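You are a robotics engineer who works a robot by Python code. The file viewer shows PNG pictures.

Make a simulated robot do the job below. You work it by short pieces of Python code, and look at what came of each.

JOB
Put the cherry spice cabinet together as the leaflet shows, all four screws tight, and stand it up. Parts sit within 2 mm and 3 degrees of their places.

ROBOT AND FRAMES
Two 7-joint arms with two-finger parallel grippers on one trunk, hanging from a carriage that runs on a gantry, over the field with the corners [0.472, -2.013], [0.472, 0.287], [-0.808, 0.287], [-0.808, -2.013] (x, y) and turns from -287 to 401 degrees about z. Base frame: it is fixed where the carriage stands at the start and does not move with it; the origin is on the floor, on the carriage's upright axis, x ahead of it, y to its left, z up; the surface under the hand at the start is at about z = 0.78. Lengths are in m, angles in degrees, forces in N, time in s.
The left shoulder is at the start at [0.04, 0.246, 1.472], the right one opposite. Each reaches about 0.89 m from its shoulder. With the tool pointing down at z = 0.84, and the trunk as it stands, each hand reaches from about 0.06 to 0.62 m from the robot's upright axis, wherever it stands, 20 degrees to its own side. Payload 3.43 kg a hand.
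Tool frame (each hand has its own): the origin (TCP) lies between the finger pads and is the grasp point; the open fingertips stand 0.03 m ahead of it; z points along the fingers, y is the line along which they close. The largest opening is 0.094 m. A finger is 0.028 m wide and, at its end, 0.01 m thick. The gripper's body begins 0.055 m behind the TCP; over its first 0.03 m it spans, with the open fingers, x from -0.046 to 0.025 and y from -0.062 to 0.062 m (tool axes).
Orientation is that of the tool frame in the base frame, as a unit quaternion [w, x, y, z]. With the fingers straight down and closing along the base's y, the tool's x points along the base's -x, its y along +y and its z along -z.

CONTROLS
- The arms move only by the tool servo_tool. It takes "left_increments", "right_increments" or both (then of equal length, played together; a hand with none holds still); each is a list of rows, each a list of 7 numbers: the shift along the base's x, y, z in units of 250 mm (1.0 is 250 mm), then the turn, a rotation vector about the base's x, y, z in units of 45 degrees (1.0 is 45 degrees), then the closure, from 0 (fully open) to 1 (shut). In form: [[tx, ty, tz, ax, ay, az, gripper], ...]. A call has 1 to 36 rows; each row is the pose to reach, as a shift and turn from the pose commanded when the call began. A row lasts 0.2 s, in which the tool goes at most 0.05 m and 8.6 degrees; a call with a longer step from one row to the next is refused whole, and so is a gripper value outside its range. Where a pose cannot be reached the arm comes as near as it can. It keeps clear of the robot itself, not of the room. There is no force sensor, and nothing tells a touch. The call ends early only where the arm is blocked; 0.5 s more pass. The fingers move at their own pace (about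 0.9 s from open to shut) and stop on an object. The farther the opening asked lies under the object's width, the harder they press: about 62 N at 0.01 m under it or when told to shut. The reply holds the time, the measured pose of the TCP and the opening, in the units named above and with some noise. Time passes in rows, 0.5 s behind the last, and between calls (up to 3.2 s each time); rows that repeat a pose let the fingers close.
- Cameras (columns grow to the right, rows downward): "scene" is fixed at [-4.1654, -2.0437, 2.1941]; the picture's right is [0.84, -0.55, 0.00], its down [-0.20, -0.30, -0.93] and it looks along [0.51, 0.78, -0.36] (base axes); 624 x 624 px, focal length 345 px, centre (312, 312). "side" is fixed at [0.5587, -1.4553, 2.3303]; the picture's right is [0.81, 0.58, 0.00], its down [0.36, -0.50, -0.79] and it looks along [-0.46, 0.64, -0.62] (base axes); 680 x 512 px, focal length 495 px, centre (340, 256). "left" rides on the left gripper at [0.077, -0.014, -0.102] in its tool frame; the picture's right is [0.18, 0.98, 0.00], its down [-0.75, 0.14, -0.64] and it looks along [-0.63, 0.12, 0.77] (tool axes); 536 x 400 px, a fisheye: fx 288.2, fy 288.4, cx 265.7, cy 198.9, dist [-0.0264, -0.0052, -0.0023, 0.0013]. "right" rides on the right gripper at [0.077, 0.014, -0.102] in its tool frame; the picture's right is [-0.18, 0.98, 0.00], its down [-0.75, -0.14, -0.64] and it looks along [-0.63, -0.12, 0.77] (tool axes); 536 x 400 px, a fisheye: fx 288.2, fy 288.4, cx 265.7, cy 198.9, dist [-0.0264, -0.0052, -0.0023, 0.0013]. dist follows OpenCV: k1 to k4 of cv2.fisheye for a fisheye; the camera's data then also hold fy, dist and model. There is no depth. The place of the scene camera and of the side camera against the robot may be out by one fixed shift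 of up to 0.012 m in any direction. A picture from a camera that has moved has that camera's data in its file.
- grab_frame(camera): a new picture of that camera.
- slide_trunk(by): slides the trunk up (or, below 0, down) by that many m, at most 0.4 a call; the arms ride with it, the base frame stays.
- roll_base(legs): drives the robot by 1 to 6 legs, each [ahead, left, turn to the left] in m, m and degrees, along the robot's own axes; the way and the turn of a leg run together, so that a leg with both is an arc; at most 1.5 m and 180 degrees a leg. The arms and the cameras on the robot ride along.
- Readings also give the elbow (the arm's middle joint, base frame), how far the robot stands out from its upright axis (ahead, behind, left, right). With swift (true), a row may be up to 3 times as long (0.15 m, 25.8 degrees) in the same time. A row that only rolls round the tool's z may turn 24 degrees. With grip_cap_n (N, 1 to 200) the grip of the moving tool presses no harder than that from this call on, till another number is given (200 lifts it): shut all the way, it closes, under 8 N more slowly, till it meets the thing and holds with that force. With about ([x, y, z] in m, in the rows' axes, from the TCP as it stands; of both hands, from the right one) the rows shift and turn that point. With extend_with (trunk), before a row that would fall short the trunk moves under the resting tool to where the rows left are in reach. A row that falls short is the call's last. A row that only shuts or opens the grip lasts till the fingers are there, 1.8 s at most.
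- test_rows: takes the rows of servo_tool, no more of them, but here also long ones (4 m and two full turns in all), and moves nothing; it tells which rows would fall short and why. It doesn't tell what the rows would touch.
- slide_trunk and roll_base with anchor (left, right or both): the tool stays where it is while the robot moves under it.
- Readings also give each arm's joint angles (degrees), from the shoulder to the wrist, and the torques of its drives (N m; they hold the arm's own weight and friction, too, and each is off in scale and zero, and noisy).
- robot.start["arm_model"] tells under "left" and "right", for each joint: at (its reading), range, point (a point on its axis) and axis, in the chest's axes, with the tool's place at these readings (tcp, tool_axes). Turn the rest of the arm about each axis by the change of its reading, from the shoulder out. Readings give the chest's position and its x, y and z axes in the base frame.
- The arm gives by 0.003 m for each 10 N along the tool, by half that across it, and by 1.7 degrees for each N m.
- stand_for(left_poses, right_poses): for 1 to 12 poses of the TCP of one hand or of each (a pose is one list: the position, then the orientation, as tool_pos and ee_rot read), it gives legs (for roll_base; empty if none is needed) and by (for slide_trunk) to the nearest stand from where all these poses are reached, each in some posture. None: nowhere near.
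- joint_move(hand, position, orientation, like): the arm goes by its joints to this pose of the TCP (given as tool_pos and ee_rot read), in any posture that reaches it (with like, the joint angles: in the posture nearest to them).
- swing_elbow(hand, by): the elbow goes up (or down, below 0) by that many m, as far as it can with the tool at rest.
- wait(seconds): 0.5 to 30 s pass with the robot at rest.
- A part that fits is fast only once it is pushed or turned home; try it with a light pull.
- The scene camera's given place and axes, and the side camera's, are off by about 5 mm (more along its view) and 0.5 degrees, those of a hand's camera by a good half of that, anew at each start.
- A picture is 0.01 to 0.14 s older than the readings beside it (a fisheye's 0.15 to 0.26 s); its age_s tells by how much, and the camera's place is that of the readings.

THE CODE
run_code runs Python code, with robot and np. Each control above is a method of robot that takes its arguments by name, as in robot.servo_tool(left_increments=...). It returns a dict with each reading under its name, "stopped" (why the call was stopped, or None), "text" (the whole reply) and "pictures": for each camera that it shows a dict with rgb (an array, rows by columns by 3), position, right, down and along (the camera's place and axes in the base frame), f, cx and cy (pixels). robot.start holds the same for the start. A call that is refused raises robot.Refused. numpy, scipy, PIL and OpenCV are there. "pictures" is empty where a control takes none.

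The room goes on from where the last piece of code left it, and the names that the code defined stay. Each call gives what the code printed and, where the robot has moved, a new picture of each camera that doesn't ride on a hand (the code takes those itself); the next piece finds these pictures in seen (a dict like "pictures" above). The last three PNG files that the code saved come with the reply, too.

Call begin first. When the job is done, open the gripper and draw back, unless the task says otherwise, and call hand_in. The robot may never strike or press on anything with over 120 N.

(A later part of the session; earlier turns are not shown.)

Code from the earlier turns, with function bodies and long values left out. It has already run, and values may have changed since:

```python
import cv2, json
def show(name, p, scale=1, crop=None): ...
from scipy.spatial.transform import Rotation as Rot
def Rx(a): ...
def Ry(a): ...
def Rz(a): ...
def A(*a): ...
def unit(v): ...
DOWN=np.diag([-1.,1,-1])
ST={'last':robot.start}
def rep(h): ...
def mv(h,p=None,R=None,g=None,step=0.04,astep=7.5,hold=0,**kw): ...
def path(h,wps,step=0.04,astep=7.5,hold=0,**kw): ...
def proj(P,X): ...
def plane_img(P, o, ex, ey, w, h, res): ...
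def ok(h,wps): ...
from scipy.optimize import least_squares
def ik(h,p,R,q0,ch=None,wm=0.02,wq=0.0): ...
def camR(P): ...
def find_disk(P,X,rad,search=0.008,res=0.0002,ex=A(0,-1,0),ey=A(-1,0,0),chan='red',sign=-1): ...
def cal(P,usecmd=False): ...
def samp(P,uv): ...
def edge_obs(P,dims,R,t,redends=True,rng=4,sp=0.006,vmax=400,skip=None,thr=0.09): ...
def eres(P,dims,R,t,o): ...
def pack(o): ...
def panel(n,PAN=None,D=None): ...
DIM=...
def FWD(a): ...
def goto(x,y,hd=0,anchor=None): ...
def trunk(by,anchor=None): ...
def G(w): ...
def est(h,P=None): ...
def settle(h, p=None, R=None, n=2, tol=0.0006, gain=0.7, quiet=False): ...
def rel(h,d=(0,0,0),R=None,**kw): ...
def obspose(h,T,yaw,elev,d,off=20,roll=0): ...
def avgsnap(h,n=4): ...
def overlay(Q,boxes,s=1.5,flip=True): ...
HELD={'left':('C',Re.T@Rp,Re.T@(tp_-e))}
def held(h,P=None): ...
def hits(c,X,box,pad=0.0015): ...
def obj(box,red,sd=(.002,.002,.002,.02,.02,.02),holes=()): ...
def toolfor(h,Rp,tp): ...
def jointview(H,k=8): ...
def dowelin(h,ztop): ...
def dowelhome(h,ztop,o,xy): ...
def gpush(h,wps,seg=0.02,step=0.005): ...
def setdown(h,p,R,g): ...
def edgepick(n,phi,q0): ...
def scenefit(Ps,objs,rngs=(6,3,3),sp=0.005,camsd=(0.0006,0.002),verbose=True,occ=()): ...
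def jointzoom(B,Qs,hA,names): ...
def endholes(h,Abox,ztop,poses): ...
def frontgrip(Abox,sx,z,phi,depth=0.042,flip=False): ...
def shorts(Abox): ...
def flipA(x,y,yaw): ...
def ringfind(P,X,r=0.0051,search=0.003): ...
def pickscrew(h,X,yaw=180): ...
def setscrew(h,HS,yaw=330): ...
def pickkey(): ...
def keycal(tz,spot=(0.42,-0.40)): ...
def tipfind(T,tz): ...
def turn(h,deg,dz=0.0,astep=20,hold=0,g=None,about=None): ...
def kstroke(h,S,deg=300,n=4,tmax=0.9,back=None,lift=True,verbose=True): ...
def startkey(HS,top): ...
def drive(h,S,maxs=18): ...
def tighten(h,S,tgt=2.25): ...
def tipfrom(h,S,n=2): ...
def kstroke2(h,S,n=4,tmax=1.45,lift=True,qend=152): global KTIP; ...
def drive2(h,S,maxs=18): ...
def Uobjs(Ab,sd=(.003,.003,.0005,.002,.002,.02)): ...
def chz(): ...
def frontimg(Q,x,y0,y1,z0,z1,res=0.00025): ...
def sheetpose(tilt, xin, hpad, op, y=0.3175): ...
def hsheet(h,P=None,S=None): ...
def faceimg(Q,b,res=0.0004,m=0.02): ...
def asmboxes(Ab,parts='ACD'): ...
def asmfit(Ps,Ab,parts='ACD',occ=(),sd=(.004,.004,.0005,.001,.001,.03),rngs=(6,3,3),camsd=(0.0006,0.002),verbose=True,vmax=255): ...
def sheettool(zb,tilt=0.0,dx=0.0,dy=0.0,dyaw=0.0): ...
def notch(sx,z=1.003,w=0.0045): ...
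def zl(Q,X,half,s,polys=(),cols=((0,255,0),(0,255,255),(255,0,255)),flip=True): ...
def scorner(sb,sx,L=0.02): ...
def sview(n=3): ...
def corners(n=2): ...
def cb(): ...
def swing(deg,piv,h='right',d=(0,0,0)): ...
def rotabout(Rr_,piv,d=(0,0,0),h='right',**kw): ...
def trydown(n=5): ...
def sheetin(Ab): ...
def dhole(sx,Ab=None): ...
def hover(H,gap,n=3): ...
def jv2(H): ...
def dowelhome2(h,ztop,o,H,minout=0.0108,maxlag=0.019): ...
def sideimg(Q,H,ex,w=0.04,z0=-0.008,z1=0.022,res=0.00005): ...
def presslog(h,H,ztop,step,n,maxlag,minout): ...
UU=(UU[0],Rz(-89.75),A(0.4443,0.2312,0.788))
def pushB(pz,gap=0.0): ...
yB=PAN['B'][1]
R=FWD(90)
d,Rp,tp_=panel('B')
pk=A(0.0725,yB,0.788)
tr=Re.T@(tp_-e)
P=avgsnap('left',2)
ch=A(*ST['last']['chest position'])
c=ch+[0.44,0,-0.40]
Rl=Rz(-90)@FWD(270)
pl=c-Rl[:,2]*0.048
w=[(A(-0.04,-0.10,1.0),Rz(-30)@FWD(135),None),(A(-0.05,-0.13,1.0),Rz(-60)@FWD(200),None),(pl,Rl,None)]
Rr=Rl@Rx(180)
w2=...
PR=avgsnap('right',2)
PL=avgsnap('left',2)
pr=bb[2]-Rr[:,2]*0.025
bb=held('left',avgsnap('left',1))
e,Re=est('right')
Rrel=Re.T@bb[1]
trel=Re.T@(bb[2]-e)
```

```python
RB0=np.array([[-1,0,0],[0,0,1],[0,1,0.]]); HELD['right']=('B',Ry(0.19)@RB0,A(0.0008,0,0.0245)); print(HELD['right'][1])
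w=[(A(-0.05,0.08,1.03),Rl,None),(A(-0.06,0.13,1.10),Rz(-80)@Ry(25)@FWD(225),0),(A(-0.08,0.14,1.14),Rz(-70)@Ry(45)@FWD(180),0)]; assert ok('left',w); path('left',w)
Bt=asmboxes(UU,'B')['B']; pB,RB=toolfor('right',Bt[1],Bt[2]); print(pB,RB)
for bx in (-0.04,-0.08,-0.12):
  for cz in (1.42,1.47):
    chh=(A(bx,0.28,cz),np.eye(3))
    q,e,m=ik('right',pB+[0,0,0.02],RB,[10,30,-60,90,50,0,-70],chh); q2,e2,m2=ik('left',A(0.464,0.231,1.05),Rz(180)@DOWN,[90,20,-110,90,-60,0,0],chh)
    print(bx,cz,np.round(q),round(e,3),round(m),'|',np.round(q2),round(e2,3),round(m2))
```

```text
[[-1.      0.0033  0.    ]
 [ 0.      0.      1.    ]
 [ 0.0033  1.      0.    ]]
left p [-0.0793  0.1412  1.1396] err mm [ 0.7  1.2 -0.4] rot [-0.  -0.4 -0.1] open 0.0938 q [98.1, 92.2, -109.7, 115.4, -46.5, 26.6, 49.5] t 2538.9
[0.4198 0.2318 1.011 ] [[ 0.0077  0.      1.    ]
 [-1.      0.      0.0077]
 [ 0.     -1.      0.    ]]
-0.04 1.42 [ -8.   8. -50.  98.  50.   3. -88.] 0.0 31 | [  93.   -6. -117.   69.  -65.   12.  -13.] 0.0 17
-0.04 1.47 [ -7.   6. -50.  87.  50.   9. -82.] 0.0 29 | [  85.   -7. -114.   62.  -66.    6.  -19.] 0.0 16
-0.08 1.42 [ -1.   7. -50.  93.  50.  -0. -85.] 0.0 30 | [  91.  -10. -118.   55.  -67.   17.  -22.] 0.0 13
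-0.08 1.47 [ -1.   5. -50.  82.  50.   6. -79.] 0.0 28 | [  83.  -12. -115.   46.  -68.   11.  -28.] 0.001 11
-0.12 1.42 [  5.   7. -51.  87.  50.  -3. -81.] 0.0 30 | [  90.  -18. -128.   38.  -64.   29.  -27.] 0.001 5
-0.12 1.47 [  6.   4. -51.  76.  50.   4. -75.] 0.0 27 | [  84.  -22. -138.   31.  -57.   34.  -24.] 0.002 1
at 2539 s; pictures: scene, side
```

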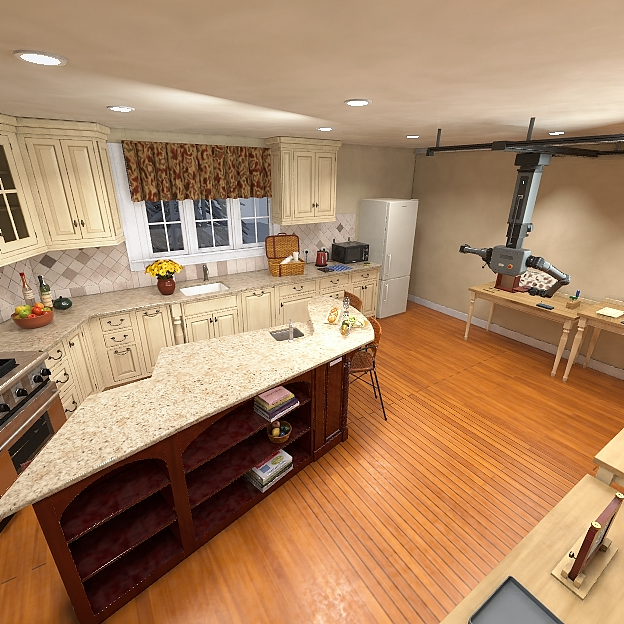

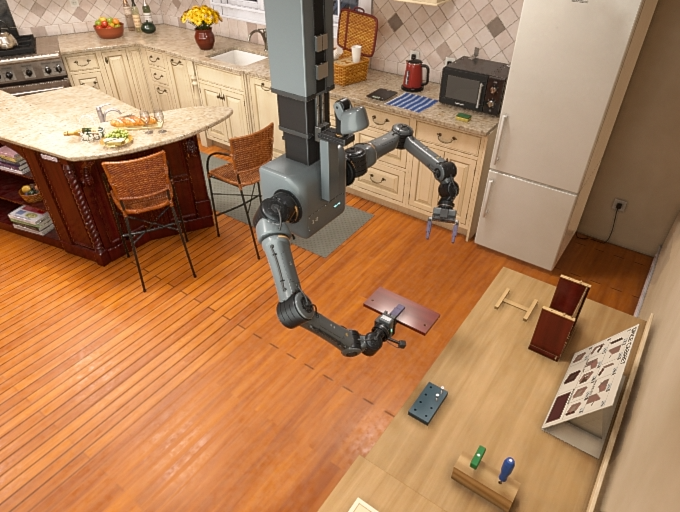

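```python
pR=ch+[0.46,-0.05,-0.40]
w=[(A(-0.04,-0.25,1.0),Rz(45)@FWD(90),None),(pR,FWD(90),None)]; assert ok('right',w); path('right',w,step=0.02,astep=5,hold=1); rel('right',(0,0,0.001),quiet=True)
bb=held('right'); VV=[]
for yaw,elev,d_ in ((-88,52,0.33),(-120,40,0.30)):
    p,R=obspose('left',bb[2]+[0,0.02,0],yaw,elev,d_,off=20); print(p)
    w=[(p,R,0)]
    if ok('left',w): path('left',w,hold=1,quiet=True); rel('left',(0,0,0.001),quiet=True); VV.append(avgsnap('left',3))
PRr=avgsnap('right',2); bb=held('right',PRr)
hl=[(A(s*0.115,-0.025,-0.008),0.0052,A(0,0,-1)) for s in (1,-1)]
B_,Qs=scenefit(VV,{'B':obj(bb,True,(.003,.003,.0007,.004,.004,.02),hl)})
show('a',np.hstack([overlay(Q,[B_['B']],1.6) for Q in Qs]))
```

```text
right p [-0.0311 -0.2604  0.9987] err mm [ 0.9  1.1 -1.2] rot [ 0.   0.2 -0. ] open 0.0201 q [14.9, 16.8, -82.3, 89.9, 77.2, -14.2, -72.5] t 2543.8
[-0.0236 -0.1443  1.187 ]
[ 0.0392 -0.1401  1.1434]
edges [(0, 'B', 61, 0.26), (1, 'B', 16, 0.07)] holes [(0, 'B'), (0, 'B'), (1, 'B'), (1, 'B')]
   B [-3.5 -2.2  0. ] [ 0.2  -0.16 -0.11]
   0 [ 0.6  0.2 -0.3] [-0.06 -0.04 -0.04]
   1 [-0.4 -0.1  0.3] [0.04 0.07 0.07]
at 2550 s; pictures: scene, side, a.png
```

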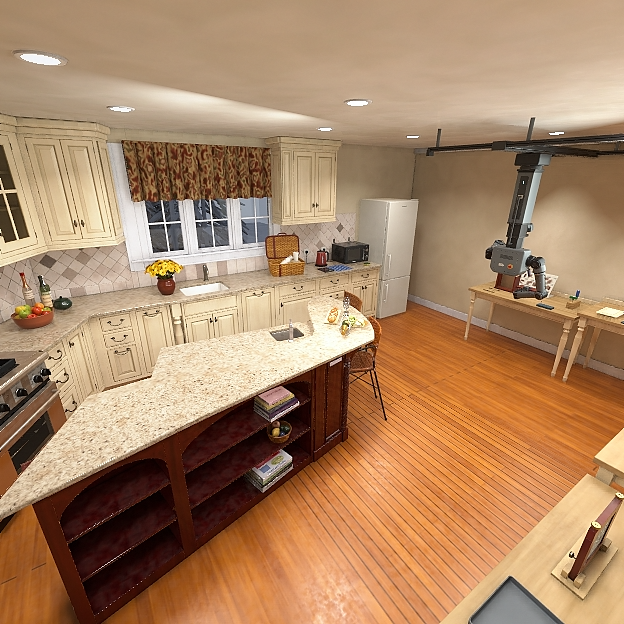

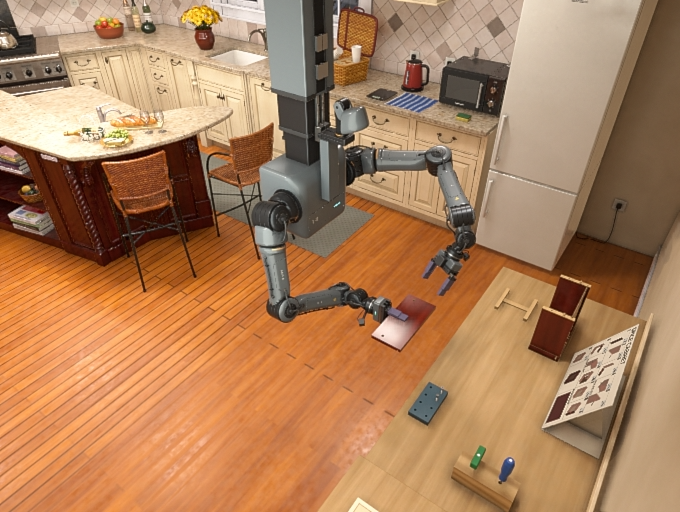

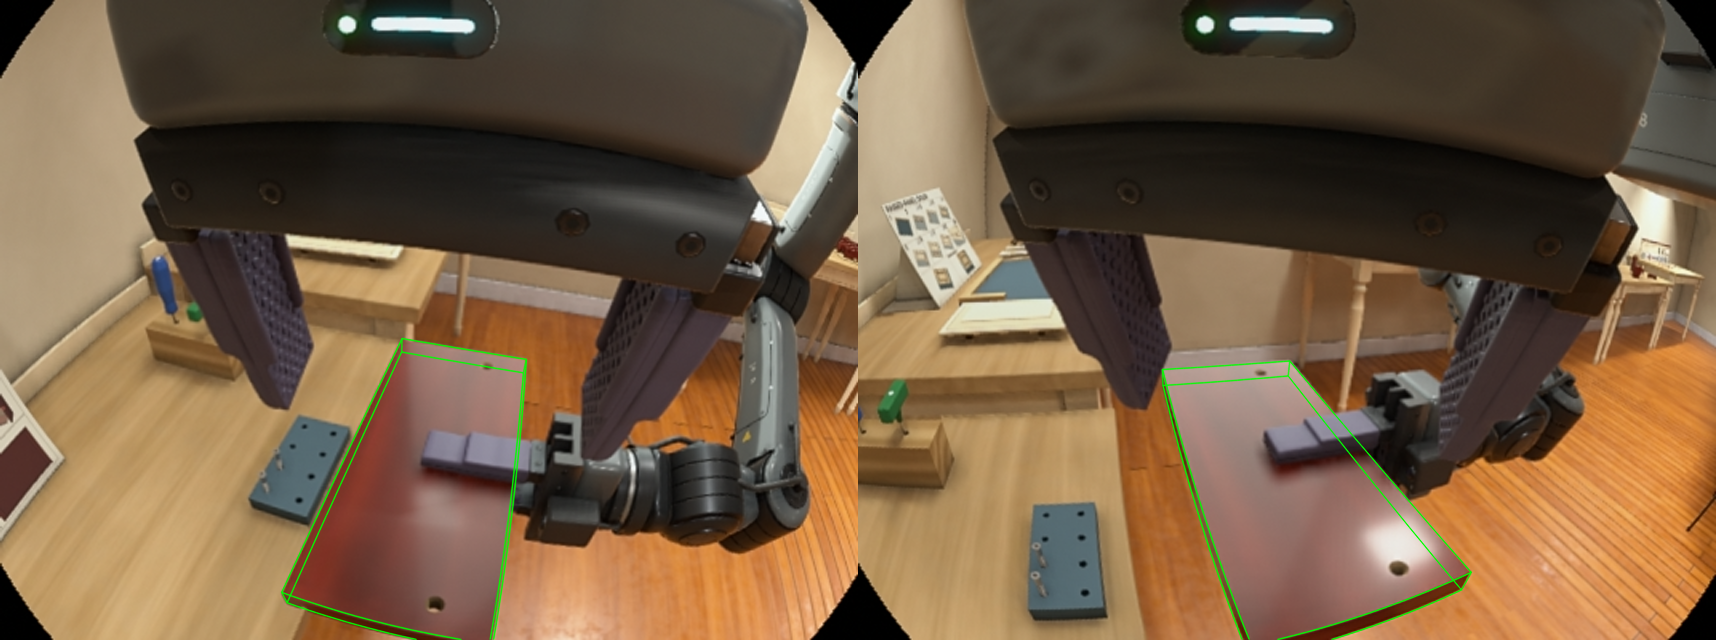

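```python
e,Re=est('right',PRr); b=B_['B']; HELD['right']=('B',Re.T@b[1],Re.T@(b[2]-e)); print(HELD['right'])
Rrel=Ry(0.08)@RB0 if False else HELD['right'][1]
pL,RL=obspose('left',ch+[0.48,0.14,-0.39],-88,25,0.27,off=22); w=[(pL,RL,0)]; print(pL); assert ok('left',w); path('left',w,quiet=True)
trunk(1.46-chz()); goto(-0.11,0.28); goto(-0.045,0.28)
PL=avgsnap('left',3); PR=avgsnap('right',2); bb=held('right',PR)
UU2,Qs=asmfit([PL,PR],UU,occ=[sheetin(UU),bb]); bx=list(asmboxes(UU2).values())+[sheetin(UU2),bb]
show('a',overlay(Qs[0],bx,2)); show('b',np.rot90(overlay(Qs[1],bx,2,flip=False),-1))
```

```text
('B', array([[-1.    ,  0.0052, -0.0035],
       [-0.0035, -0.0028,  1.    ],
       [ 0.0052,  1.    ,  0.0029]]), array([ 0.003, -0.   ,  0.021]))
[-0.0236  0.0462  1.1016]
chest [-0.491, -0.2101, 1.459] [('left', array([-0.0207,  0.0461,  1.1589])), ('right', array([-0.0313, -0.2611,  1.0614]))]
base [-0.1109  0.2726 -2.5   ] chest [-0.1079, 0.2723, 1.4588] [('left', array([0.3711, 0.5131, 1.1588])), ('right', array([0.3489, 0.2056, 1.0611]))]
base [-0.0416  0.2832  0.    ] chest [-0.0439, 0.2819, 1.4584] [('left', array([0.4236, 0.5414, 1.1585])), ('right', array([0.415 , 0.2344, 1.0607]))]
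edges [(0, 'C', 10, 0.06), (0, 'D', 61, 0.05), (1, 'D', 4, 0.09)]
   0 [ 0.9 -3.2  0.2] [ 0.    0.01 -0.26]
   1 [-0.   0.2  0. ] [ 0.02 -0.05  0.  ]
   2 [ 0.  -0.1 -0.4] [-0.04  0.04 -0.01]
at 2561 s; pictures: scene, side, a.png, b.png
```

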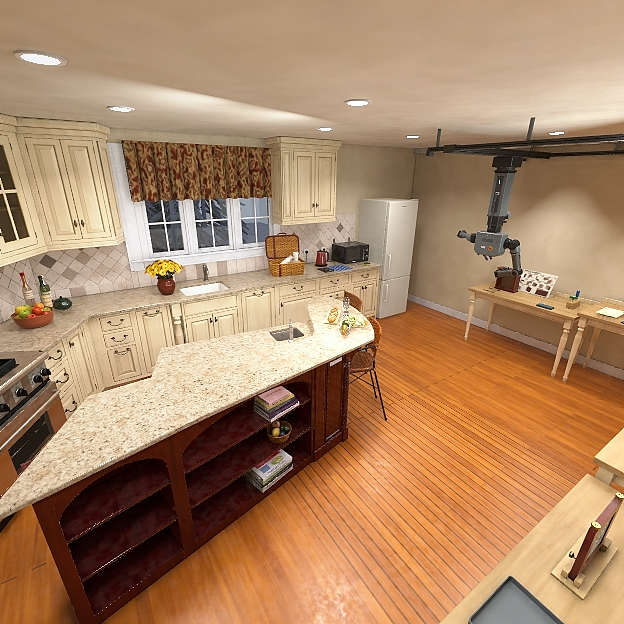

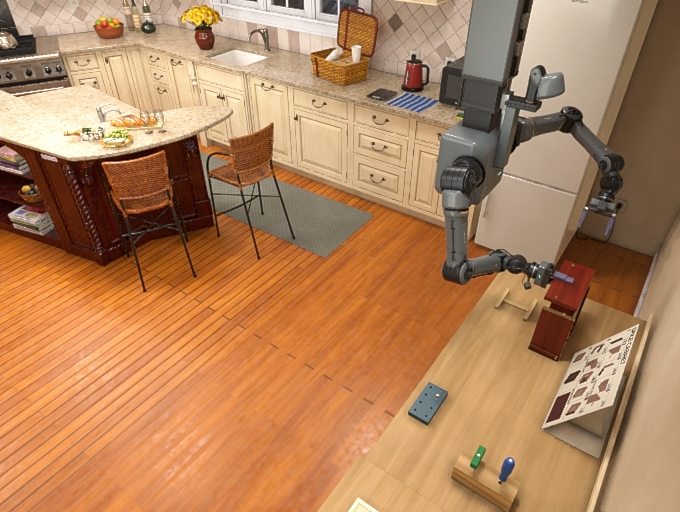

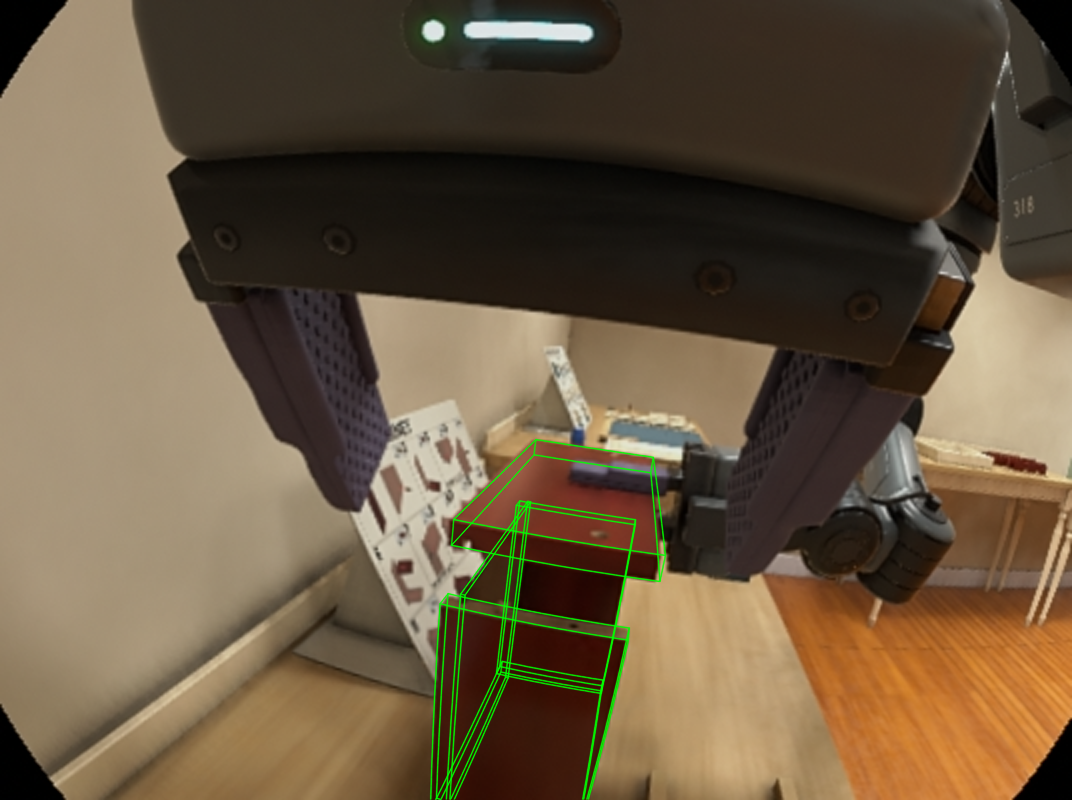

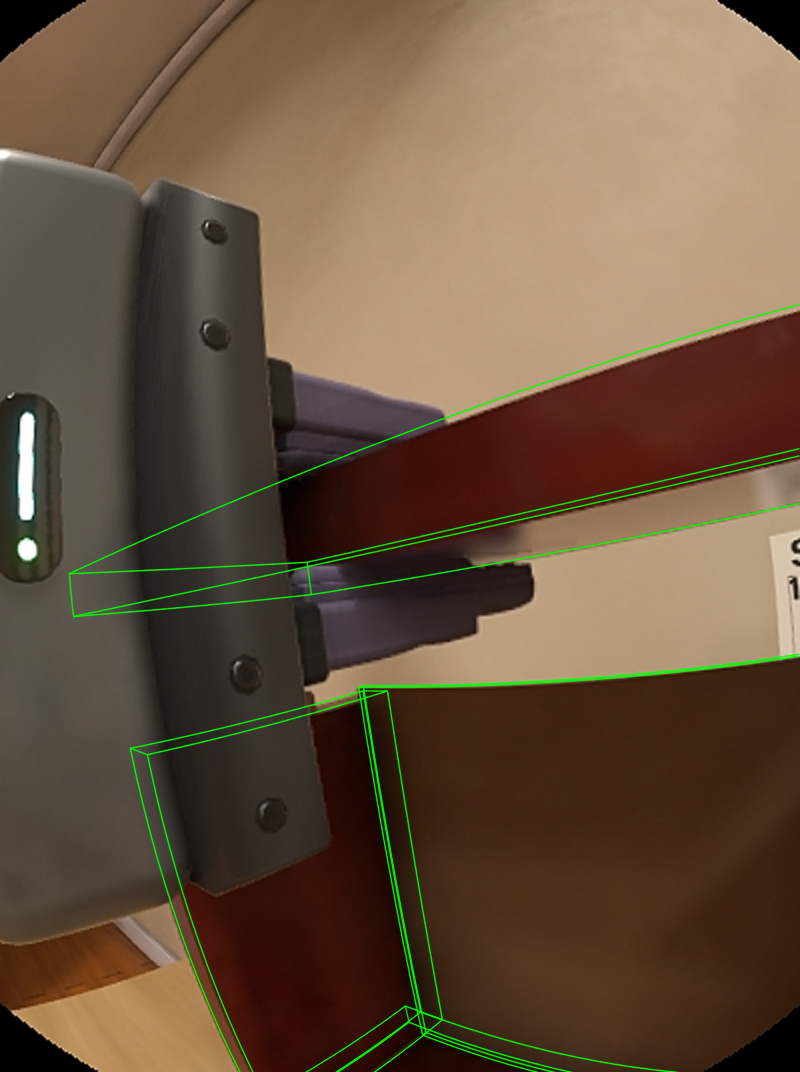

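```python
HELD['right']=('B',Ry(0.3)@RB0,A(0.003,0,0.021))
def bfit(Ps,Ab,bb,sdU=(.003,.003,.0005,.001,.001,.02),sdB=(.003,.003,.001,.005,.005,.02),rngs=(5,3,3),camsd=(0.0006,0.002),verbose=True,vmax=255):
    Q0=[cal(P) for P in Ps]; x=np.zeros(6*(2+len(Ps))); sdv=np.r_[sdU,sdB,np.tile([camsd[0]]*3+[camsd[1]]*3,len(Ps))]
    def un(x):
        x=x.reshape(-1,6); a=(Ab[0],Rot.from_rotvec(x[0,3:]).as_matrix()@Ab[1],Ab[2]+x[0,:3]); B=asmboxes(a); B['B']=(bb[0],Rot.from_rotvec(x[1,3:]).as_matrix()@bb[1],bb[2]+x[1,:3]); Qs=[]
        for k,Q in enumerate(Q0):
            y=x[2+k]; Qn=dict(Q); Qn['position']=Q['position']+y[:3]; Qn['right'],Qn['down'],Qn['along']=(Rot.from_rotvec(y[3:]).as_matrix()@camR(Q)).T; Qs.append(Qn)
        return a,B,Qs
    def red(b,n): return (np.array(b[0])-(A(.0005,.0006,0) if n in 'AB' else A(.002,.0006,0)),b[1],b[2])
    for Q in Q0: samp(Q,np.zeros((1,1,2)))
    def rob(r,c=0.5): return np.sign(r)*c*np.sqrt(np.log1p((r/c)**2))
    for rng in rngs:
        a,B,Qs=un(x); EO=[]; HO=[]
        for k,Q in enumerate(Qs):
            for n in B:
                o=edge_obs(Q,*red(B[n],n),redends=n in 'AB',rng=rng,sp=0.005,vmax=vmax)
                if o:
                    S,uv,nr=pack(o); X=B[n][2]+(S*np.array(B[n][0])/2)@B[n][1].T; keep=np.ones(len(S),bool)
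                    for b2 in [B[n2] for n2 in B if n2!=n]+[sheetin(a)]: keep&=~hits(Q['position'],X,b2)
                    if keep.sum(): EO.append((k,n,(S[keep],uv[keep],nr[keep])))
            for s in (1,-1):
                hl_=A(s*0.115,-0.025,-0.008); d,R,t=B['B']; X=t+R@hl_; uv=proj(Q,X)
                if not(8<uv[0]<528 and 6<uv[1]<250) or unit(Q['position']-X)[2]<0.4: continue
                Y,sc,_=find_disk(Q,X,0.0052,0.004,chan='red')
                if Y is not None and sc>0.8: HO.append((k,hl_,proj(Q,Y)))
        def f(x):
            a,B,Qs=un(x); return np.concatenate([rob(eres(Qs[k],*red(B[n],n),o))*0.4 for k,n,o in EO]+[rob(proj(Qs[k],B['B'][2]+B['B'][1]@hl_)-uv)*1.0 for k,hl_,uv in HO]+[x/sdv*0.25])
        x=least_squares(f,x,x_scale=0.001).x
    a,B,Qs=un(x)
    if verbose:
        print('edges',[(k,n,len(o[0]),round(float(np.median(np.abs(eres(Qs[k],*red(B[n],n),o)))),2)) for k,n,o in EO],'holes',[k for k,_,_ in HO])
        for i in range(len(Ps)+2): print('  ',i,np.round(x[6*i:6*i+3]*1000,1),np.round(np.degrees(x[6*i+3:6*i+6]),2))
    return a,B['B'],Qs
def boff(a,b):
    # dowel holes of B against the dowels, in base axes: D end, C end
    out=[]
    for sx in (-1,1):
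        hb=b[2]+b[1]@A(-sx*0.115,0.02,0.008); hd=a[2]+a[1]@A(sx*0.115,0.02,0.008+DIM['LT']); out.append(hb-hd)
    return np.array(out)
UU=(UU[0],Rz(-89.9),A(0.4448,0.2295,0.788))
Bt=asmboxes(UU,'B')['B']; pB,RB=toolfor('right',Bt[1],Bt[2]); assert ok('right',[(pB+[0,0,0.016],RB,None),(pB-[0,0,0.01],RB,None)])
mv('right',pB+[0,0,0.03],RB,step=0.01,quiet=True); mv('right',pB+[0,0,0.017],step=0.004,quiet=True); settle('right',pB+[0,0,0.016],RB,n=1)
VV=[]
for T,yaw,elev,d_ in ((A(0.445,0.35,1.0),-90,6,0.25),(A(0.445,0.31,1.0),-125,15,0.30),(A(0.43,0.30,1.0),-55,22,0.32),(A(0.445,0.26,1.02),-90,48,0.32)):
    p,R=obspose('left',T,yaw,elev,d_,off=22); print(p,p+R[:,2]*0.03)
    w=[(p,R,0)]
    if ok('left',w): path('left',w,hold=1,quiet=True); rel('left',(0,0,0.001),quiet=True); VV.append(avgsnap('left',3))
PR=avgsnap('right',2); bb=held('right',PR)
a,b,Qs=bfit(VV,UU,bb); print(np.round(boff(a,b)*1000,1))
bx=list(asmboxes(a).values())+[b]
ims=[overlay(Q,bx,1.6) for Q in Qs]; ims+=[ims[0]*0]*(4-len(ims)); show('a',np.vstack([np.hstack(ims[:2]),np.hstack(ims[2:])]))
```

```text
settle right [ 0.6 -1.4  1.8] [ 0.06 -0.14 -0.27]
  settle right [-0.6  0.8 -1.1] [-0.4  -0.07  0.25]
[0.4391 0.4716 1.0461] [0.4391 0.4451 1.0321]
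[0.5292 0.4476 1.0775] [0.5155 0.428  1.0595]
[0.3237 0.4317 1.104 ] [0.3361 0.4141 1.0832]
[0.4335 0.3662 1.1875] [0.4335 0.3559 1.1593]
edges [(0, 'C', 5, 0.55), (0, 'D', 36, 0.14), (0, 'B', 41, 0.16), (1, 'A', 21, 0.8), (1, 'C', 36, 0.08), (1, 'D', 28, 0.14), (1, 'B', 13, 0.36), (2, 'A', 2, 3.5), (2, 'C', 19, 2.55), (2, 'D', 37, 0.07), (2, 'B', 6, 0.15), (3, 'D', 14, 0.1), (3, 'B', 76, 0.07)] holes [3]
   0 [-1.5 -1.7  0.5] [-0.    0.03 -0.95]
   1 [0.3 0.6 0. ] [ 0.14 -0.03 -0.04]
   2 [ 0.4 -0.4 -0.8] [ 0.01 -0.03  0.06]
   3 [0.5 0.8 0.8] [ 0.09 -0.12  0.15]
   4 [-0.8 -0.  -0. ] [ 0.04  0.11 -0.21]
   5 [-0.1 -0.3 -0.7] [-0.02  0.05 -0.04]
[[ 1.1  1.6 16.7]
 [ 4.1  1.6 15.9]]
at 2577 s; pictures: scene, side, a.png
```

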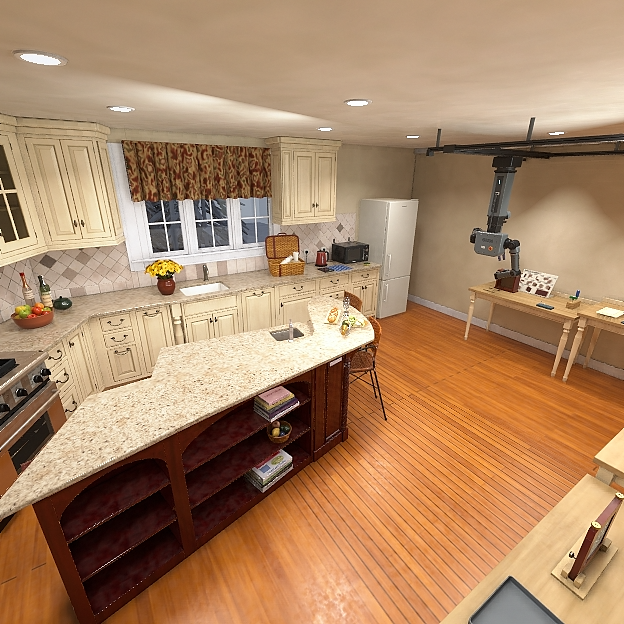

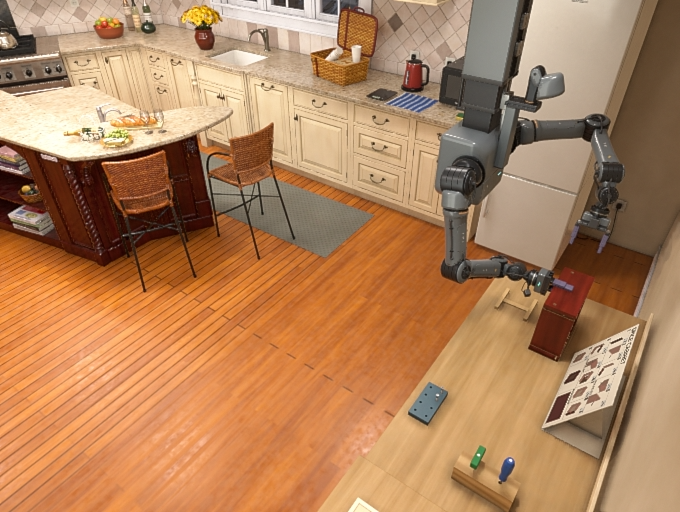

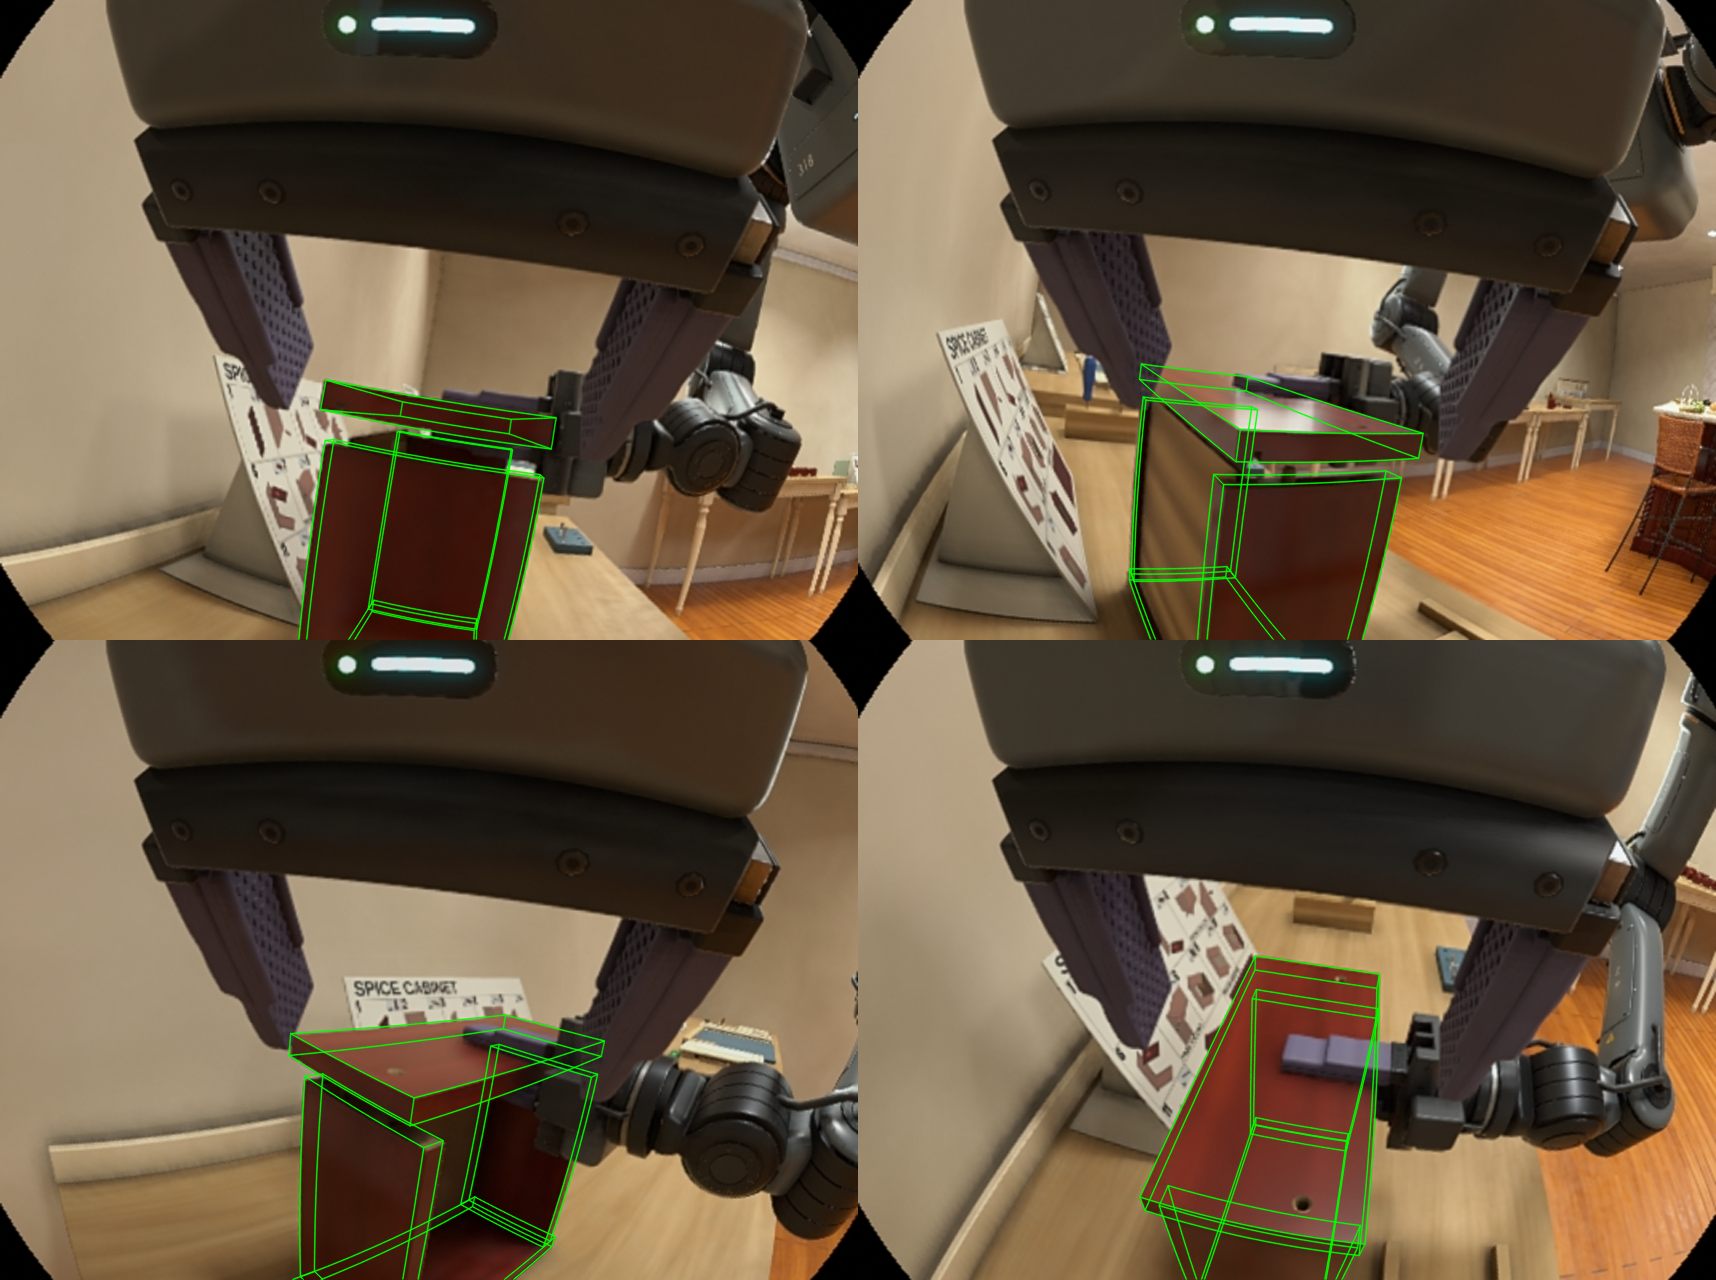

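```python
V2=[]
for T,yaw,elev,d_ in ((A(0.39,0.27,0.90),-62,22,0.36),(A(0.39,0.26,0.86),-72,35,0.40)):
    p,R=obspose('left',T,yaw,elev,d_,off=18); print(p,p+R[:,2]*0.03)
    w=[(A(0.36,0.47,1.15),R,0),(p,R,0)] if not V2 else [(p,R,0)]
    if ok('left',w): path('left',w,hold=1,quiet=True); rel('left',(0,0,0.001),quiet=True); V2.append(avgsnap('left',3))
a1,Qs=asmfit(V2,UU,occ=[sheetin(UU),bb])
bx=list(asmboxes(a1).values())
show('a',np.hstack([overlay(Q,bx,1.8) for Q in Qs]))
a,b,Qs=bfit([VV[0],VV[3]]+V2,a1,bb); print(np.round(boff(a,b)*1000,1))
```

```text
[0.2807 0.4442 1.0278] [0.2915 0.4239 1.0086]
[0.31   0.4482 1.0536] [0.3156 0.4311 1.0296]
edges [(0, 'A', 42, 0.48), (0, 'C', 29, 0.39), (0, 'D', 33, 0.08), (1, 'A', 63, 0.62), (1, 'C', 25, 0.22), (1, 'D', 33, 0.08)]
   0 [ 1.7 -0.4 -0.5] [-0.01  0.    1.59]
   1 [-0.3  0.6  0.8] [-0.11 -0.14 -0.14]
   2 [ 0.3 -0.5 -0. ] [-0.03  0.02  0.14]
edges [(0, 'C', 13, 1.83), (0, 'D', 36, 0.1), (0, 'B', 41, 0.15), (1, 'D', 13, 0.04), (1, 'B', 77, 0.08), (2, 'A', 43, 0.52), (2, 'C', 29, 0.39), (2, 'D', 33, 0.07), (2, 'B', 43, 0.22), (3, 'A', 60, 0.54), (3, 'C', 25, 0.22), (3, 'D', 33, 0.07)] holes [1]
   0 [ 0.4 -0.7 -0.8] [ 0.01  0.01 -0.16]
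   1 [0.5 1.3 1.2] [0.23 0.08 0.05]
   2 [-0.1  0.3  0.3] [-0.06  0.02 -0.01]
   3 [-0.1  0.1  0. ] [-0.02  0.01 -0.  ]
   4 [-0.1  0.2  0.4] [-0.09 -0.15 -0.16]
   5 [ 0.3 -0.7  0. ] [-0.05 -0.    0.13]
[[ 2.2  1.  19.9]
 [-4.   0.9 18.7]]
at 2583 s; pictures: scene, side, a.png
```

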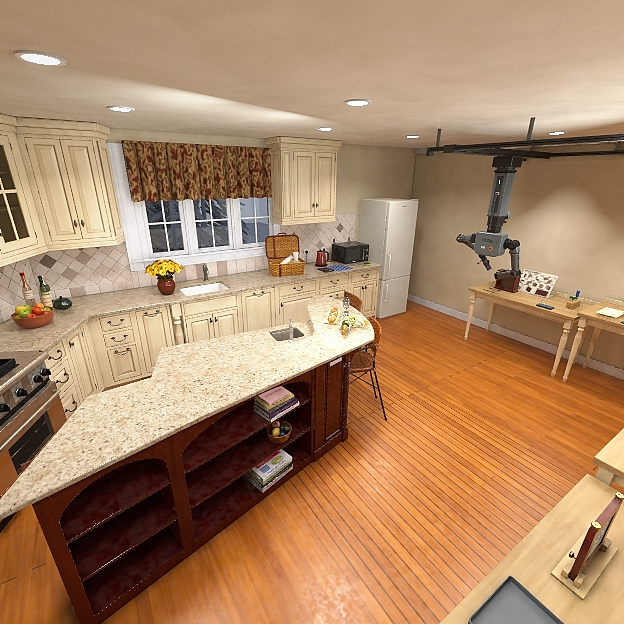

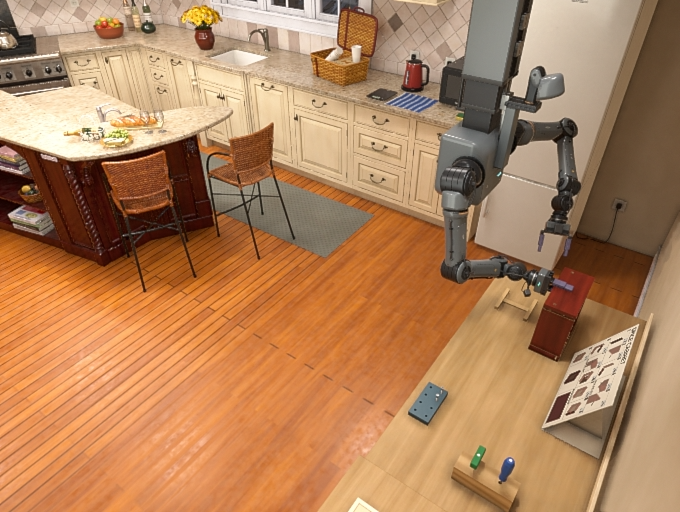

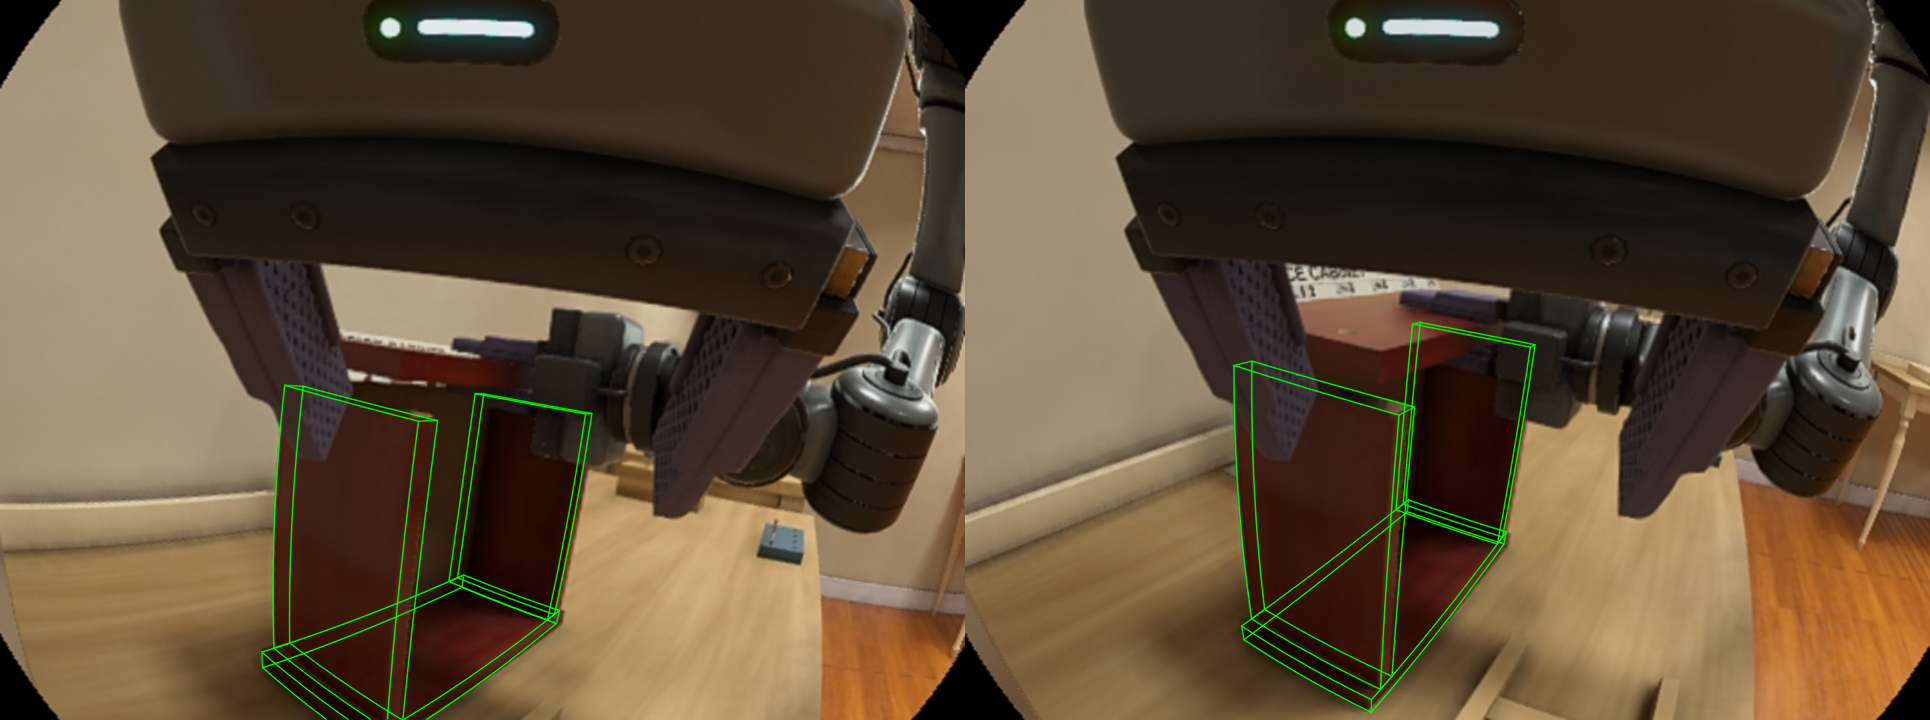

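```python
def zb(Q,X,half,s,boxes,g=0.6,flip=True):
    uv=proj(Q,np.array(X)); x0,y0=int(round(uv[0]))-half,int(round(uv[1]))-half
    M=np.array([[s,0,-x0*s+(s-1)/2],[0,s,-y0*s+(s-1)/2]],float)
    im=cv2.warpAffine(np.ascontiguousarray(Q['rgb']),M,(2*half*s,2*half*s),flags=cv2.INTER_CUBIC); im=np.clip(255*(im/255.)**g,0,255).astype(np.uint8)
    for d,R,t in boxes:
        hd=np.array(d)/2
        for ax in range(3):
            for s1 in (-1,1):
                for s2 in (-1,1):
                    u=np.linspace(-1,1,int(d[ax]/0.004)+2); S=np.zeros((len(u),3)); S[:,ax]=u; S[:,(ax+1)%3]=s1; S[:,(ax+2)%3]=s2
                    Xs=t+(S*hd)@R.T; vis=~hits(Q['position'],Xs+0*Xs,(d,R,t),pad=-0.0004) | True
                    n1=R[:,(ax+1)%3]*s1; n2=R[:,(ax+2)%3]*s2; v=Q['position']-Xs[len(u)//2]
                    if v@n1<0 and v@n2<0: continue
                    pts=(proj(Q,Xs)-[x0,y0])*s+(s-1)/2
                    for p in pts: cv2.circle(im,tuple(np.round(p*8).astype(int).tolist()),7,(0,255,0),-1,cv2.LINE_AA,3)
    return im[::-1,::-1] if flip else im
bx=list(asmboxes(UU).values())+[bb]
Q=cal(V2[0]); Q1=cal(VV[0])
show('a',np.vstack([np.hstack([zb(Q,A(0.385,0.115,0.82),30,9,bx),zb(Q,A(0.385,0.345,0.83),30,9,bx),zb(Q,A(0.385,0.35,1.01),30,9,bx)]),np.hstack([zb(Q1,A(0.495,0.35,1.01),30,9,bx),zb(Q1,A(0.46,0.3,1.01),30,9,bx),zb(Q1,A(0.395,0.35,1.01),30,9,bx)])]))
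```

```text
at 2583 s; pictures: a.png
```

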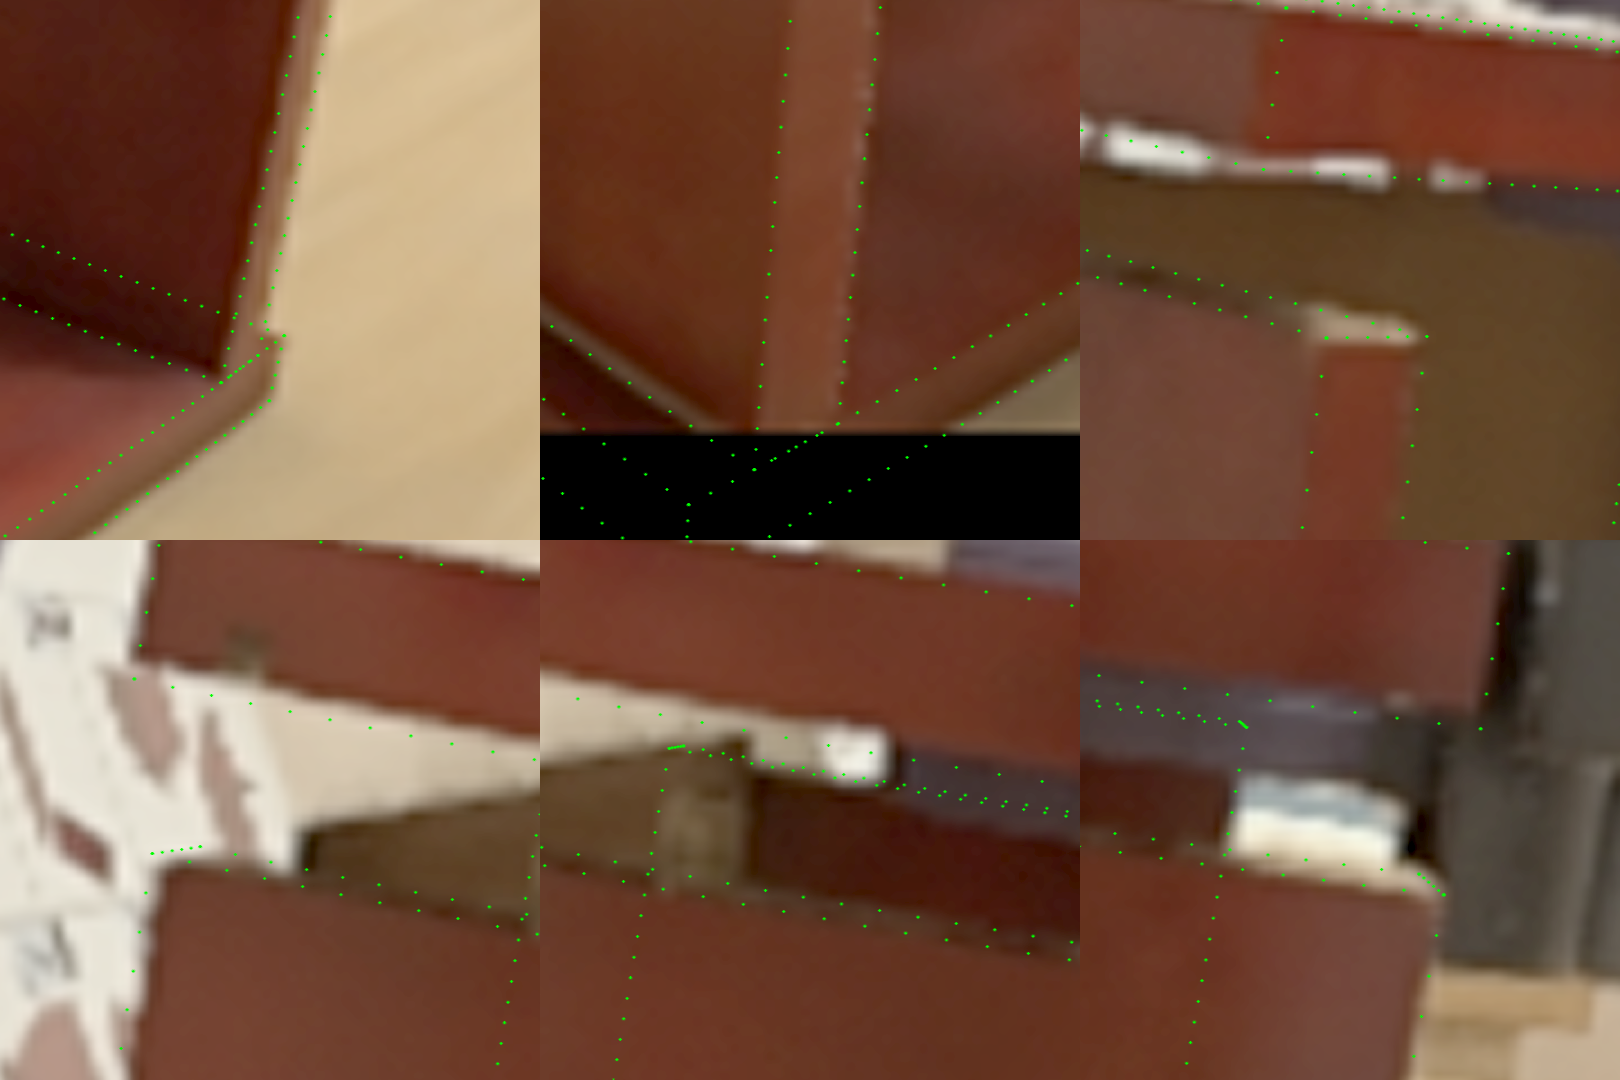

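```python
print('model',np.round(boff(UU,bb)*1000,1))
a,b,Qs=bfit(VV+V2[:1],UU,bb,sdU=(.002,.002,.0003,.0003,.0003,.00002),rngs=(3,2)); print(np.round(boff(a,b)*1000,1))
pO,RO=obspose('left',A(0.46,0.35,1.008),-90,2,0.21,off=24); print(pO,pO+RO[:,2]*0.03)
w=[(A(0.38,0.49,1.08),Rz(10)@RO,0),(pO,RO,0)]; assert ok('left',w); path('left',w,step=0.025,hold=1,quiet=True); rel('left',(0,0,0.001),quiet=True)
def dview(n=3):
    PL=avgsnap('left',n); bb=held('right'); Q=cal(PL); bx=list(asmboxes(UU,'D').values())+[bb]
    print('model off',np.round(boff(UU,bb)*1000,1).tolist())
    im=plane_img(Q,A(0.515,0.3525,1.04),A(-1,0,0),A(0,0,-1),0.14,0.05,0.0001); im=np.clip(255*(im/255.)**0.6,0,255).astype(np.uint8)
    im2=plane_img(Q,A(0.515,0.3645,1.04),A(-1,0,0),A(0,0,-1),0.14,0.05,0.0001); im2=np.clip(255*(im2/255.)**0.6,0,255).astype(np.uint8)
    zb_=int((1.04-(bb[2][2]-0.008-0.001))/0.0001)
    im[:zb_]=im2[:zb_]
    for x in (0.5048,0.3848): cv2.line(im,(int((0.515-x)/0.0001),0),(int((0.515-x)/0.0001),500),(0,255,0),1)
    return im
show('a',dview())
```

```text
model [[ 1.2 -1.  16.9]
 [ 0.5 -1.  16.6]]
edges [(0, 'C', 5, 0.27), (0, 'D', 36, 0.08), (0, 'B', 39, 0.17), (1, 'A', 21, 0.6), (1, 'C', 36, 0.06), (1, 'D', 23, 1.6), (1, 'B', 12, 0.41), (2, 'A', 7, 2.07), (2, 'C', 18, 1.16), (2, 'D', 37, 0.09), (2, 'B', 6, 0.16), (3, 'D', 13, 0.09), (3, 'B', 81, 0.09), (4, 'A', 39, 0.12), (4, 'C', 29, 0.12), (4, 'D', 32, 0.09), (4, 'B', 36, 0.16)] holes [3]
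   0 [-0.4 -1.5  0.1] [ 0.  0. -0.]
   1 [-0.1  0.9  0.1] [ 0.08 -0.03 -0.02]
   2 [-0.  -0.2 -0.8] [ 0.04 -0.01 -0.01]
   3 [1.2 1.  0.9] [ 0.11 -0.21  0.37]
   4 [-0.9  0.6  0.2] [ 0.1   0.14 -0.25]
   5 [-0.3  0.  -0.7] [-0.04  0.08 -0.04]
   6 [ 0.2 -1.3  0. ] [-0.13 -0.05 -0.14]
[[ 1.6  1.4 17.1]
 [ 0.8  1.4 16.5]]
[0.4573 0.4338 1.0398] [0.4573 0.4068 1.0266]
model off [[1.2, -1.1, 16.9], [0.5, -1.1, 16.6]]
at 2586 s; pictures: scene, side, a.png
```

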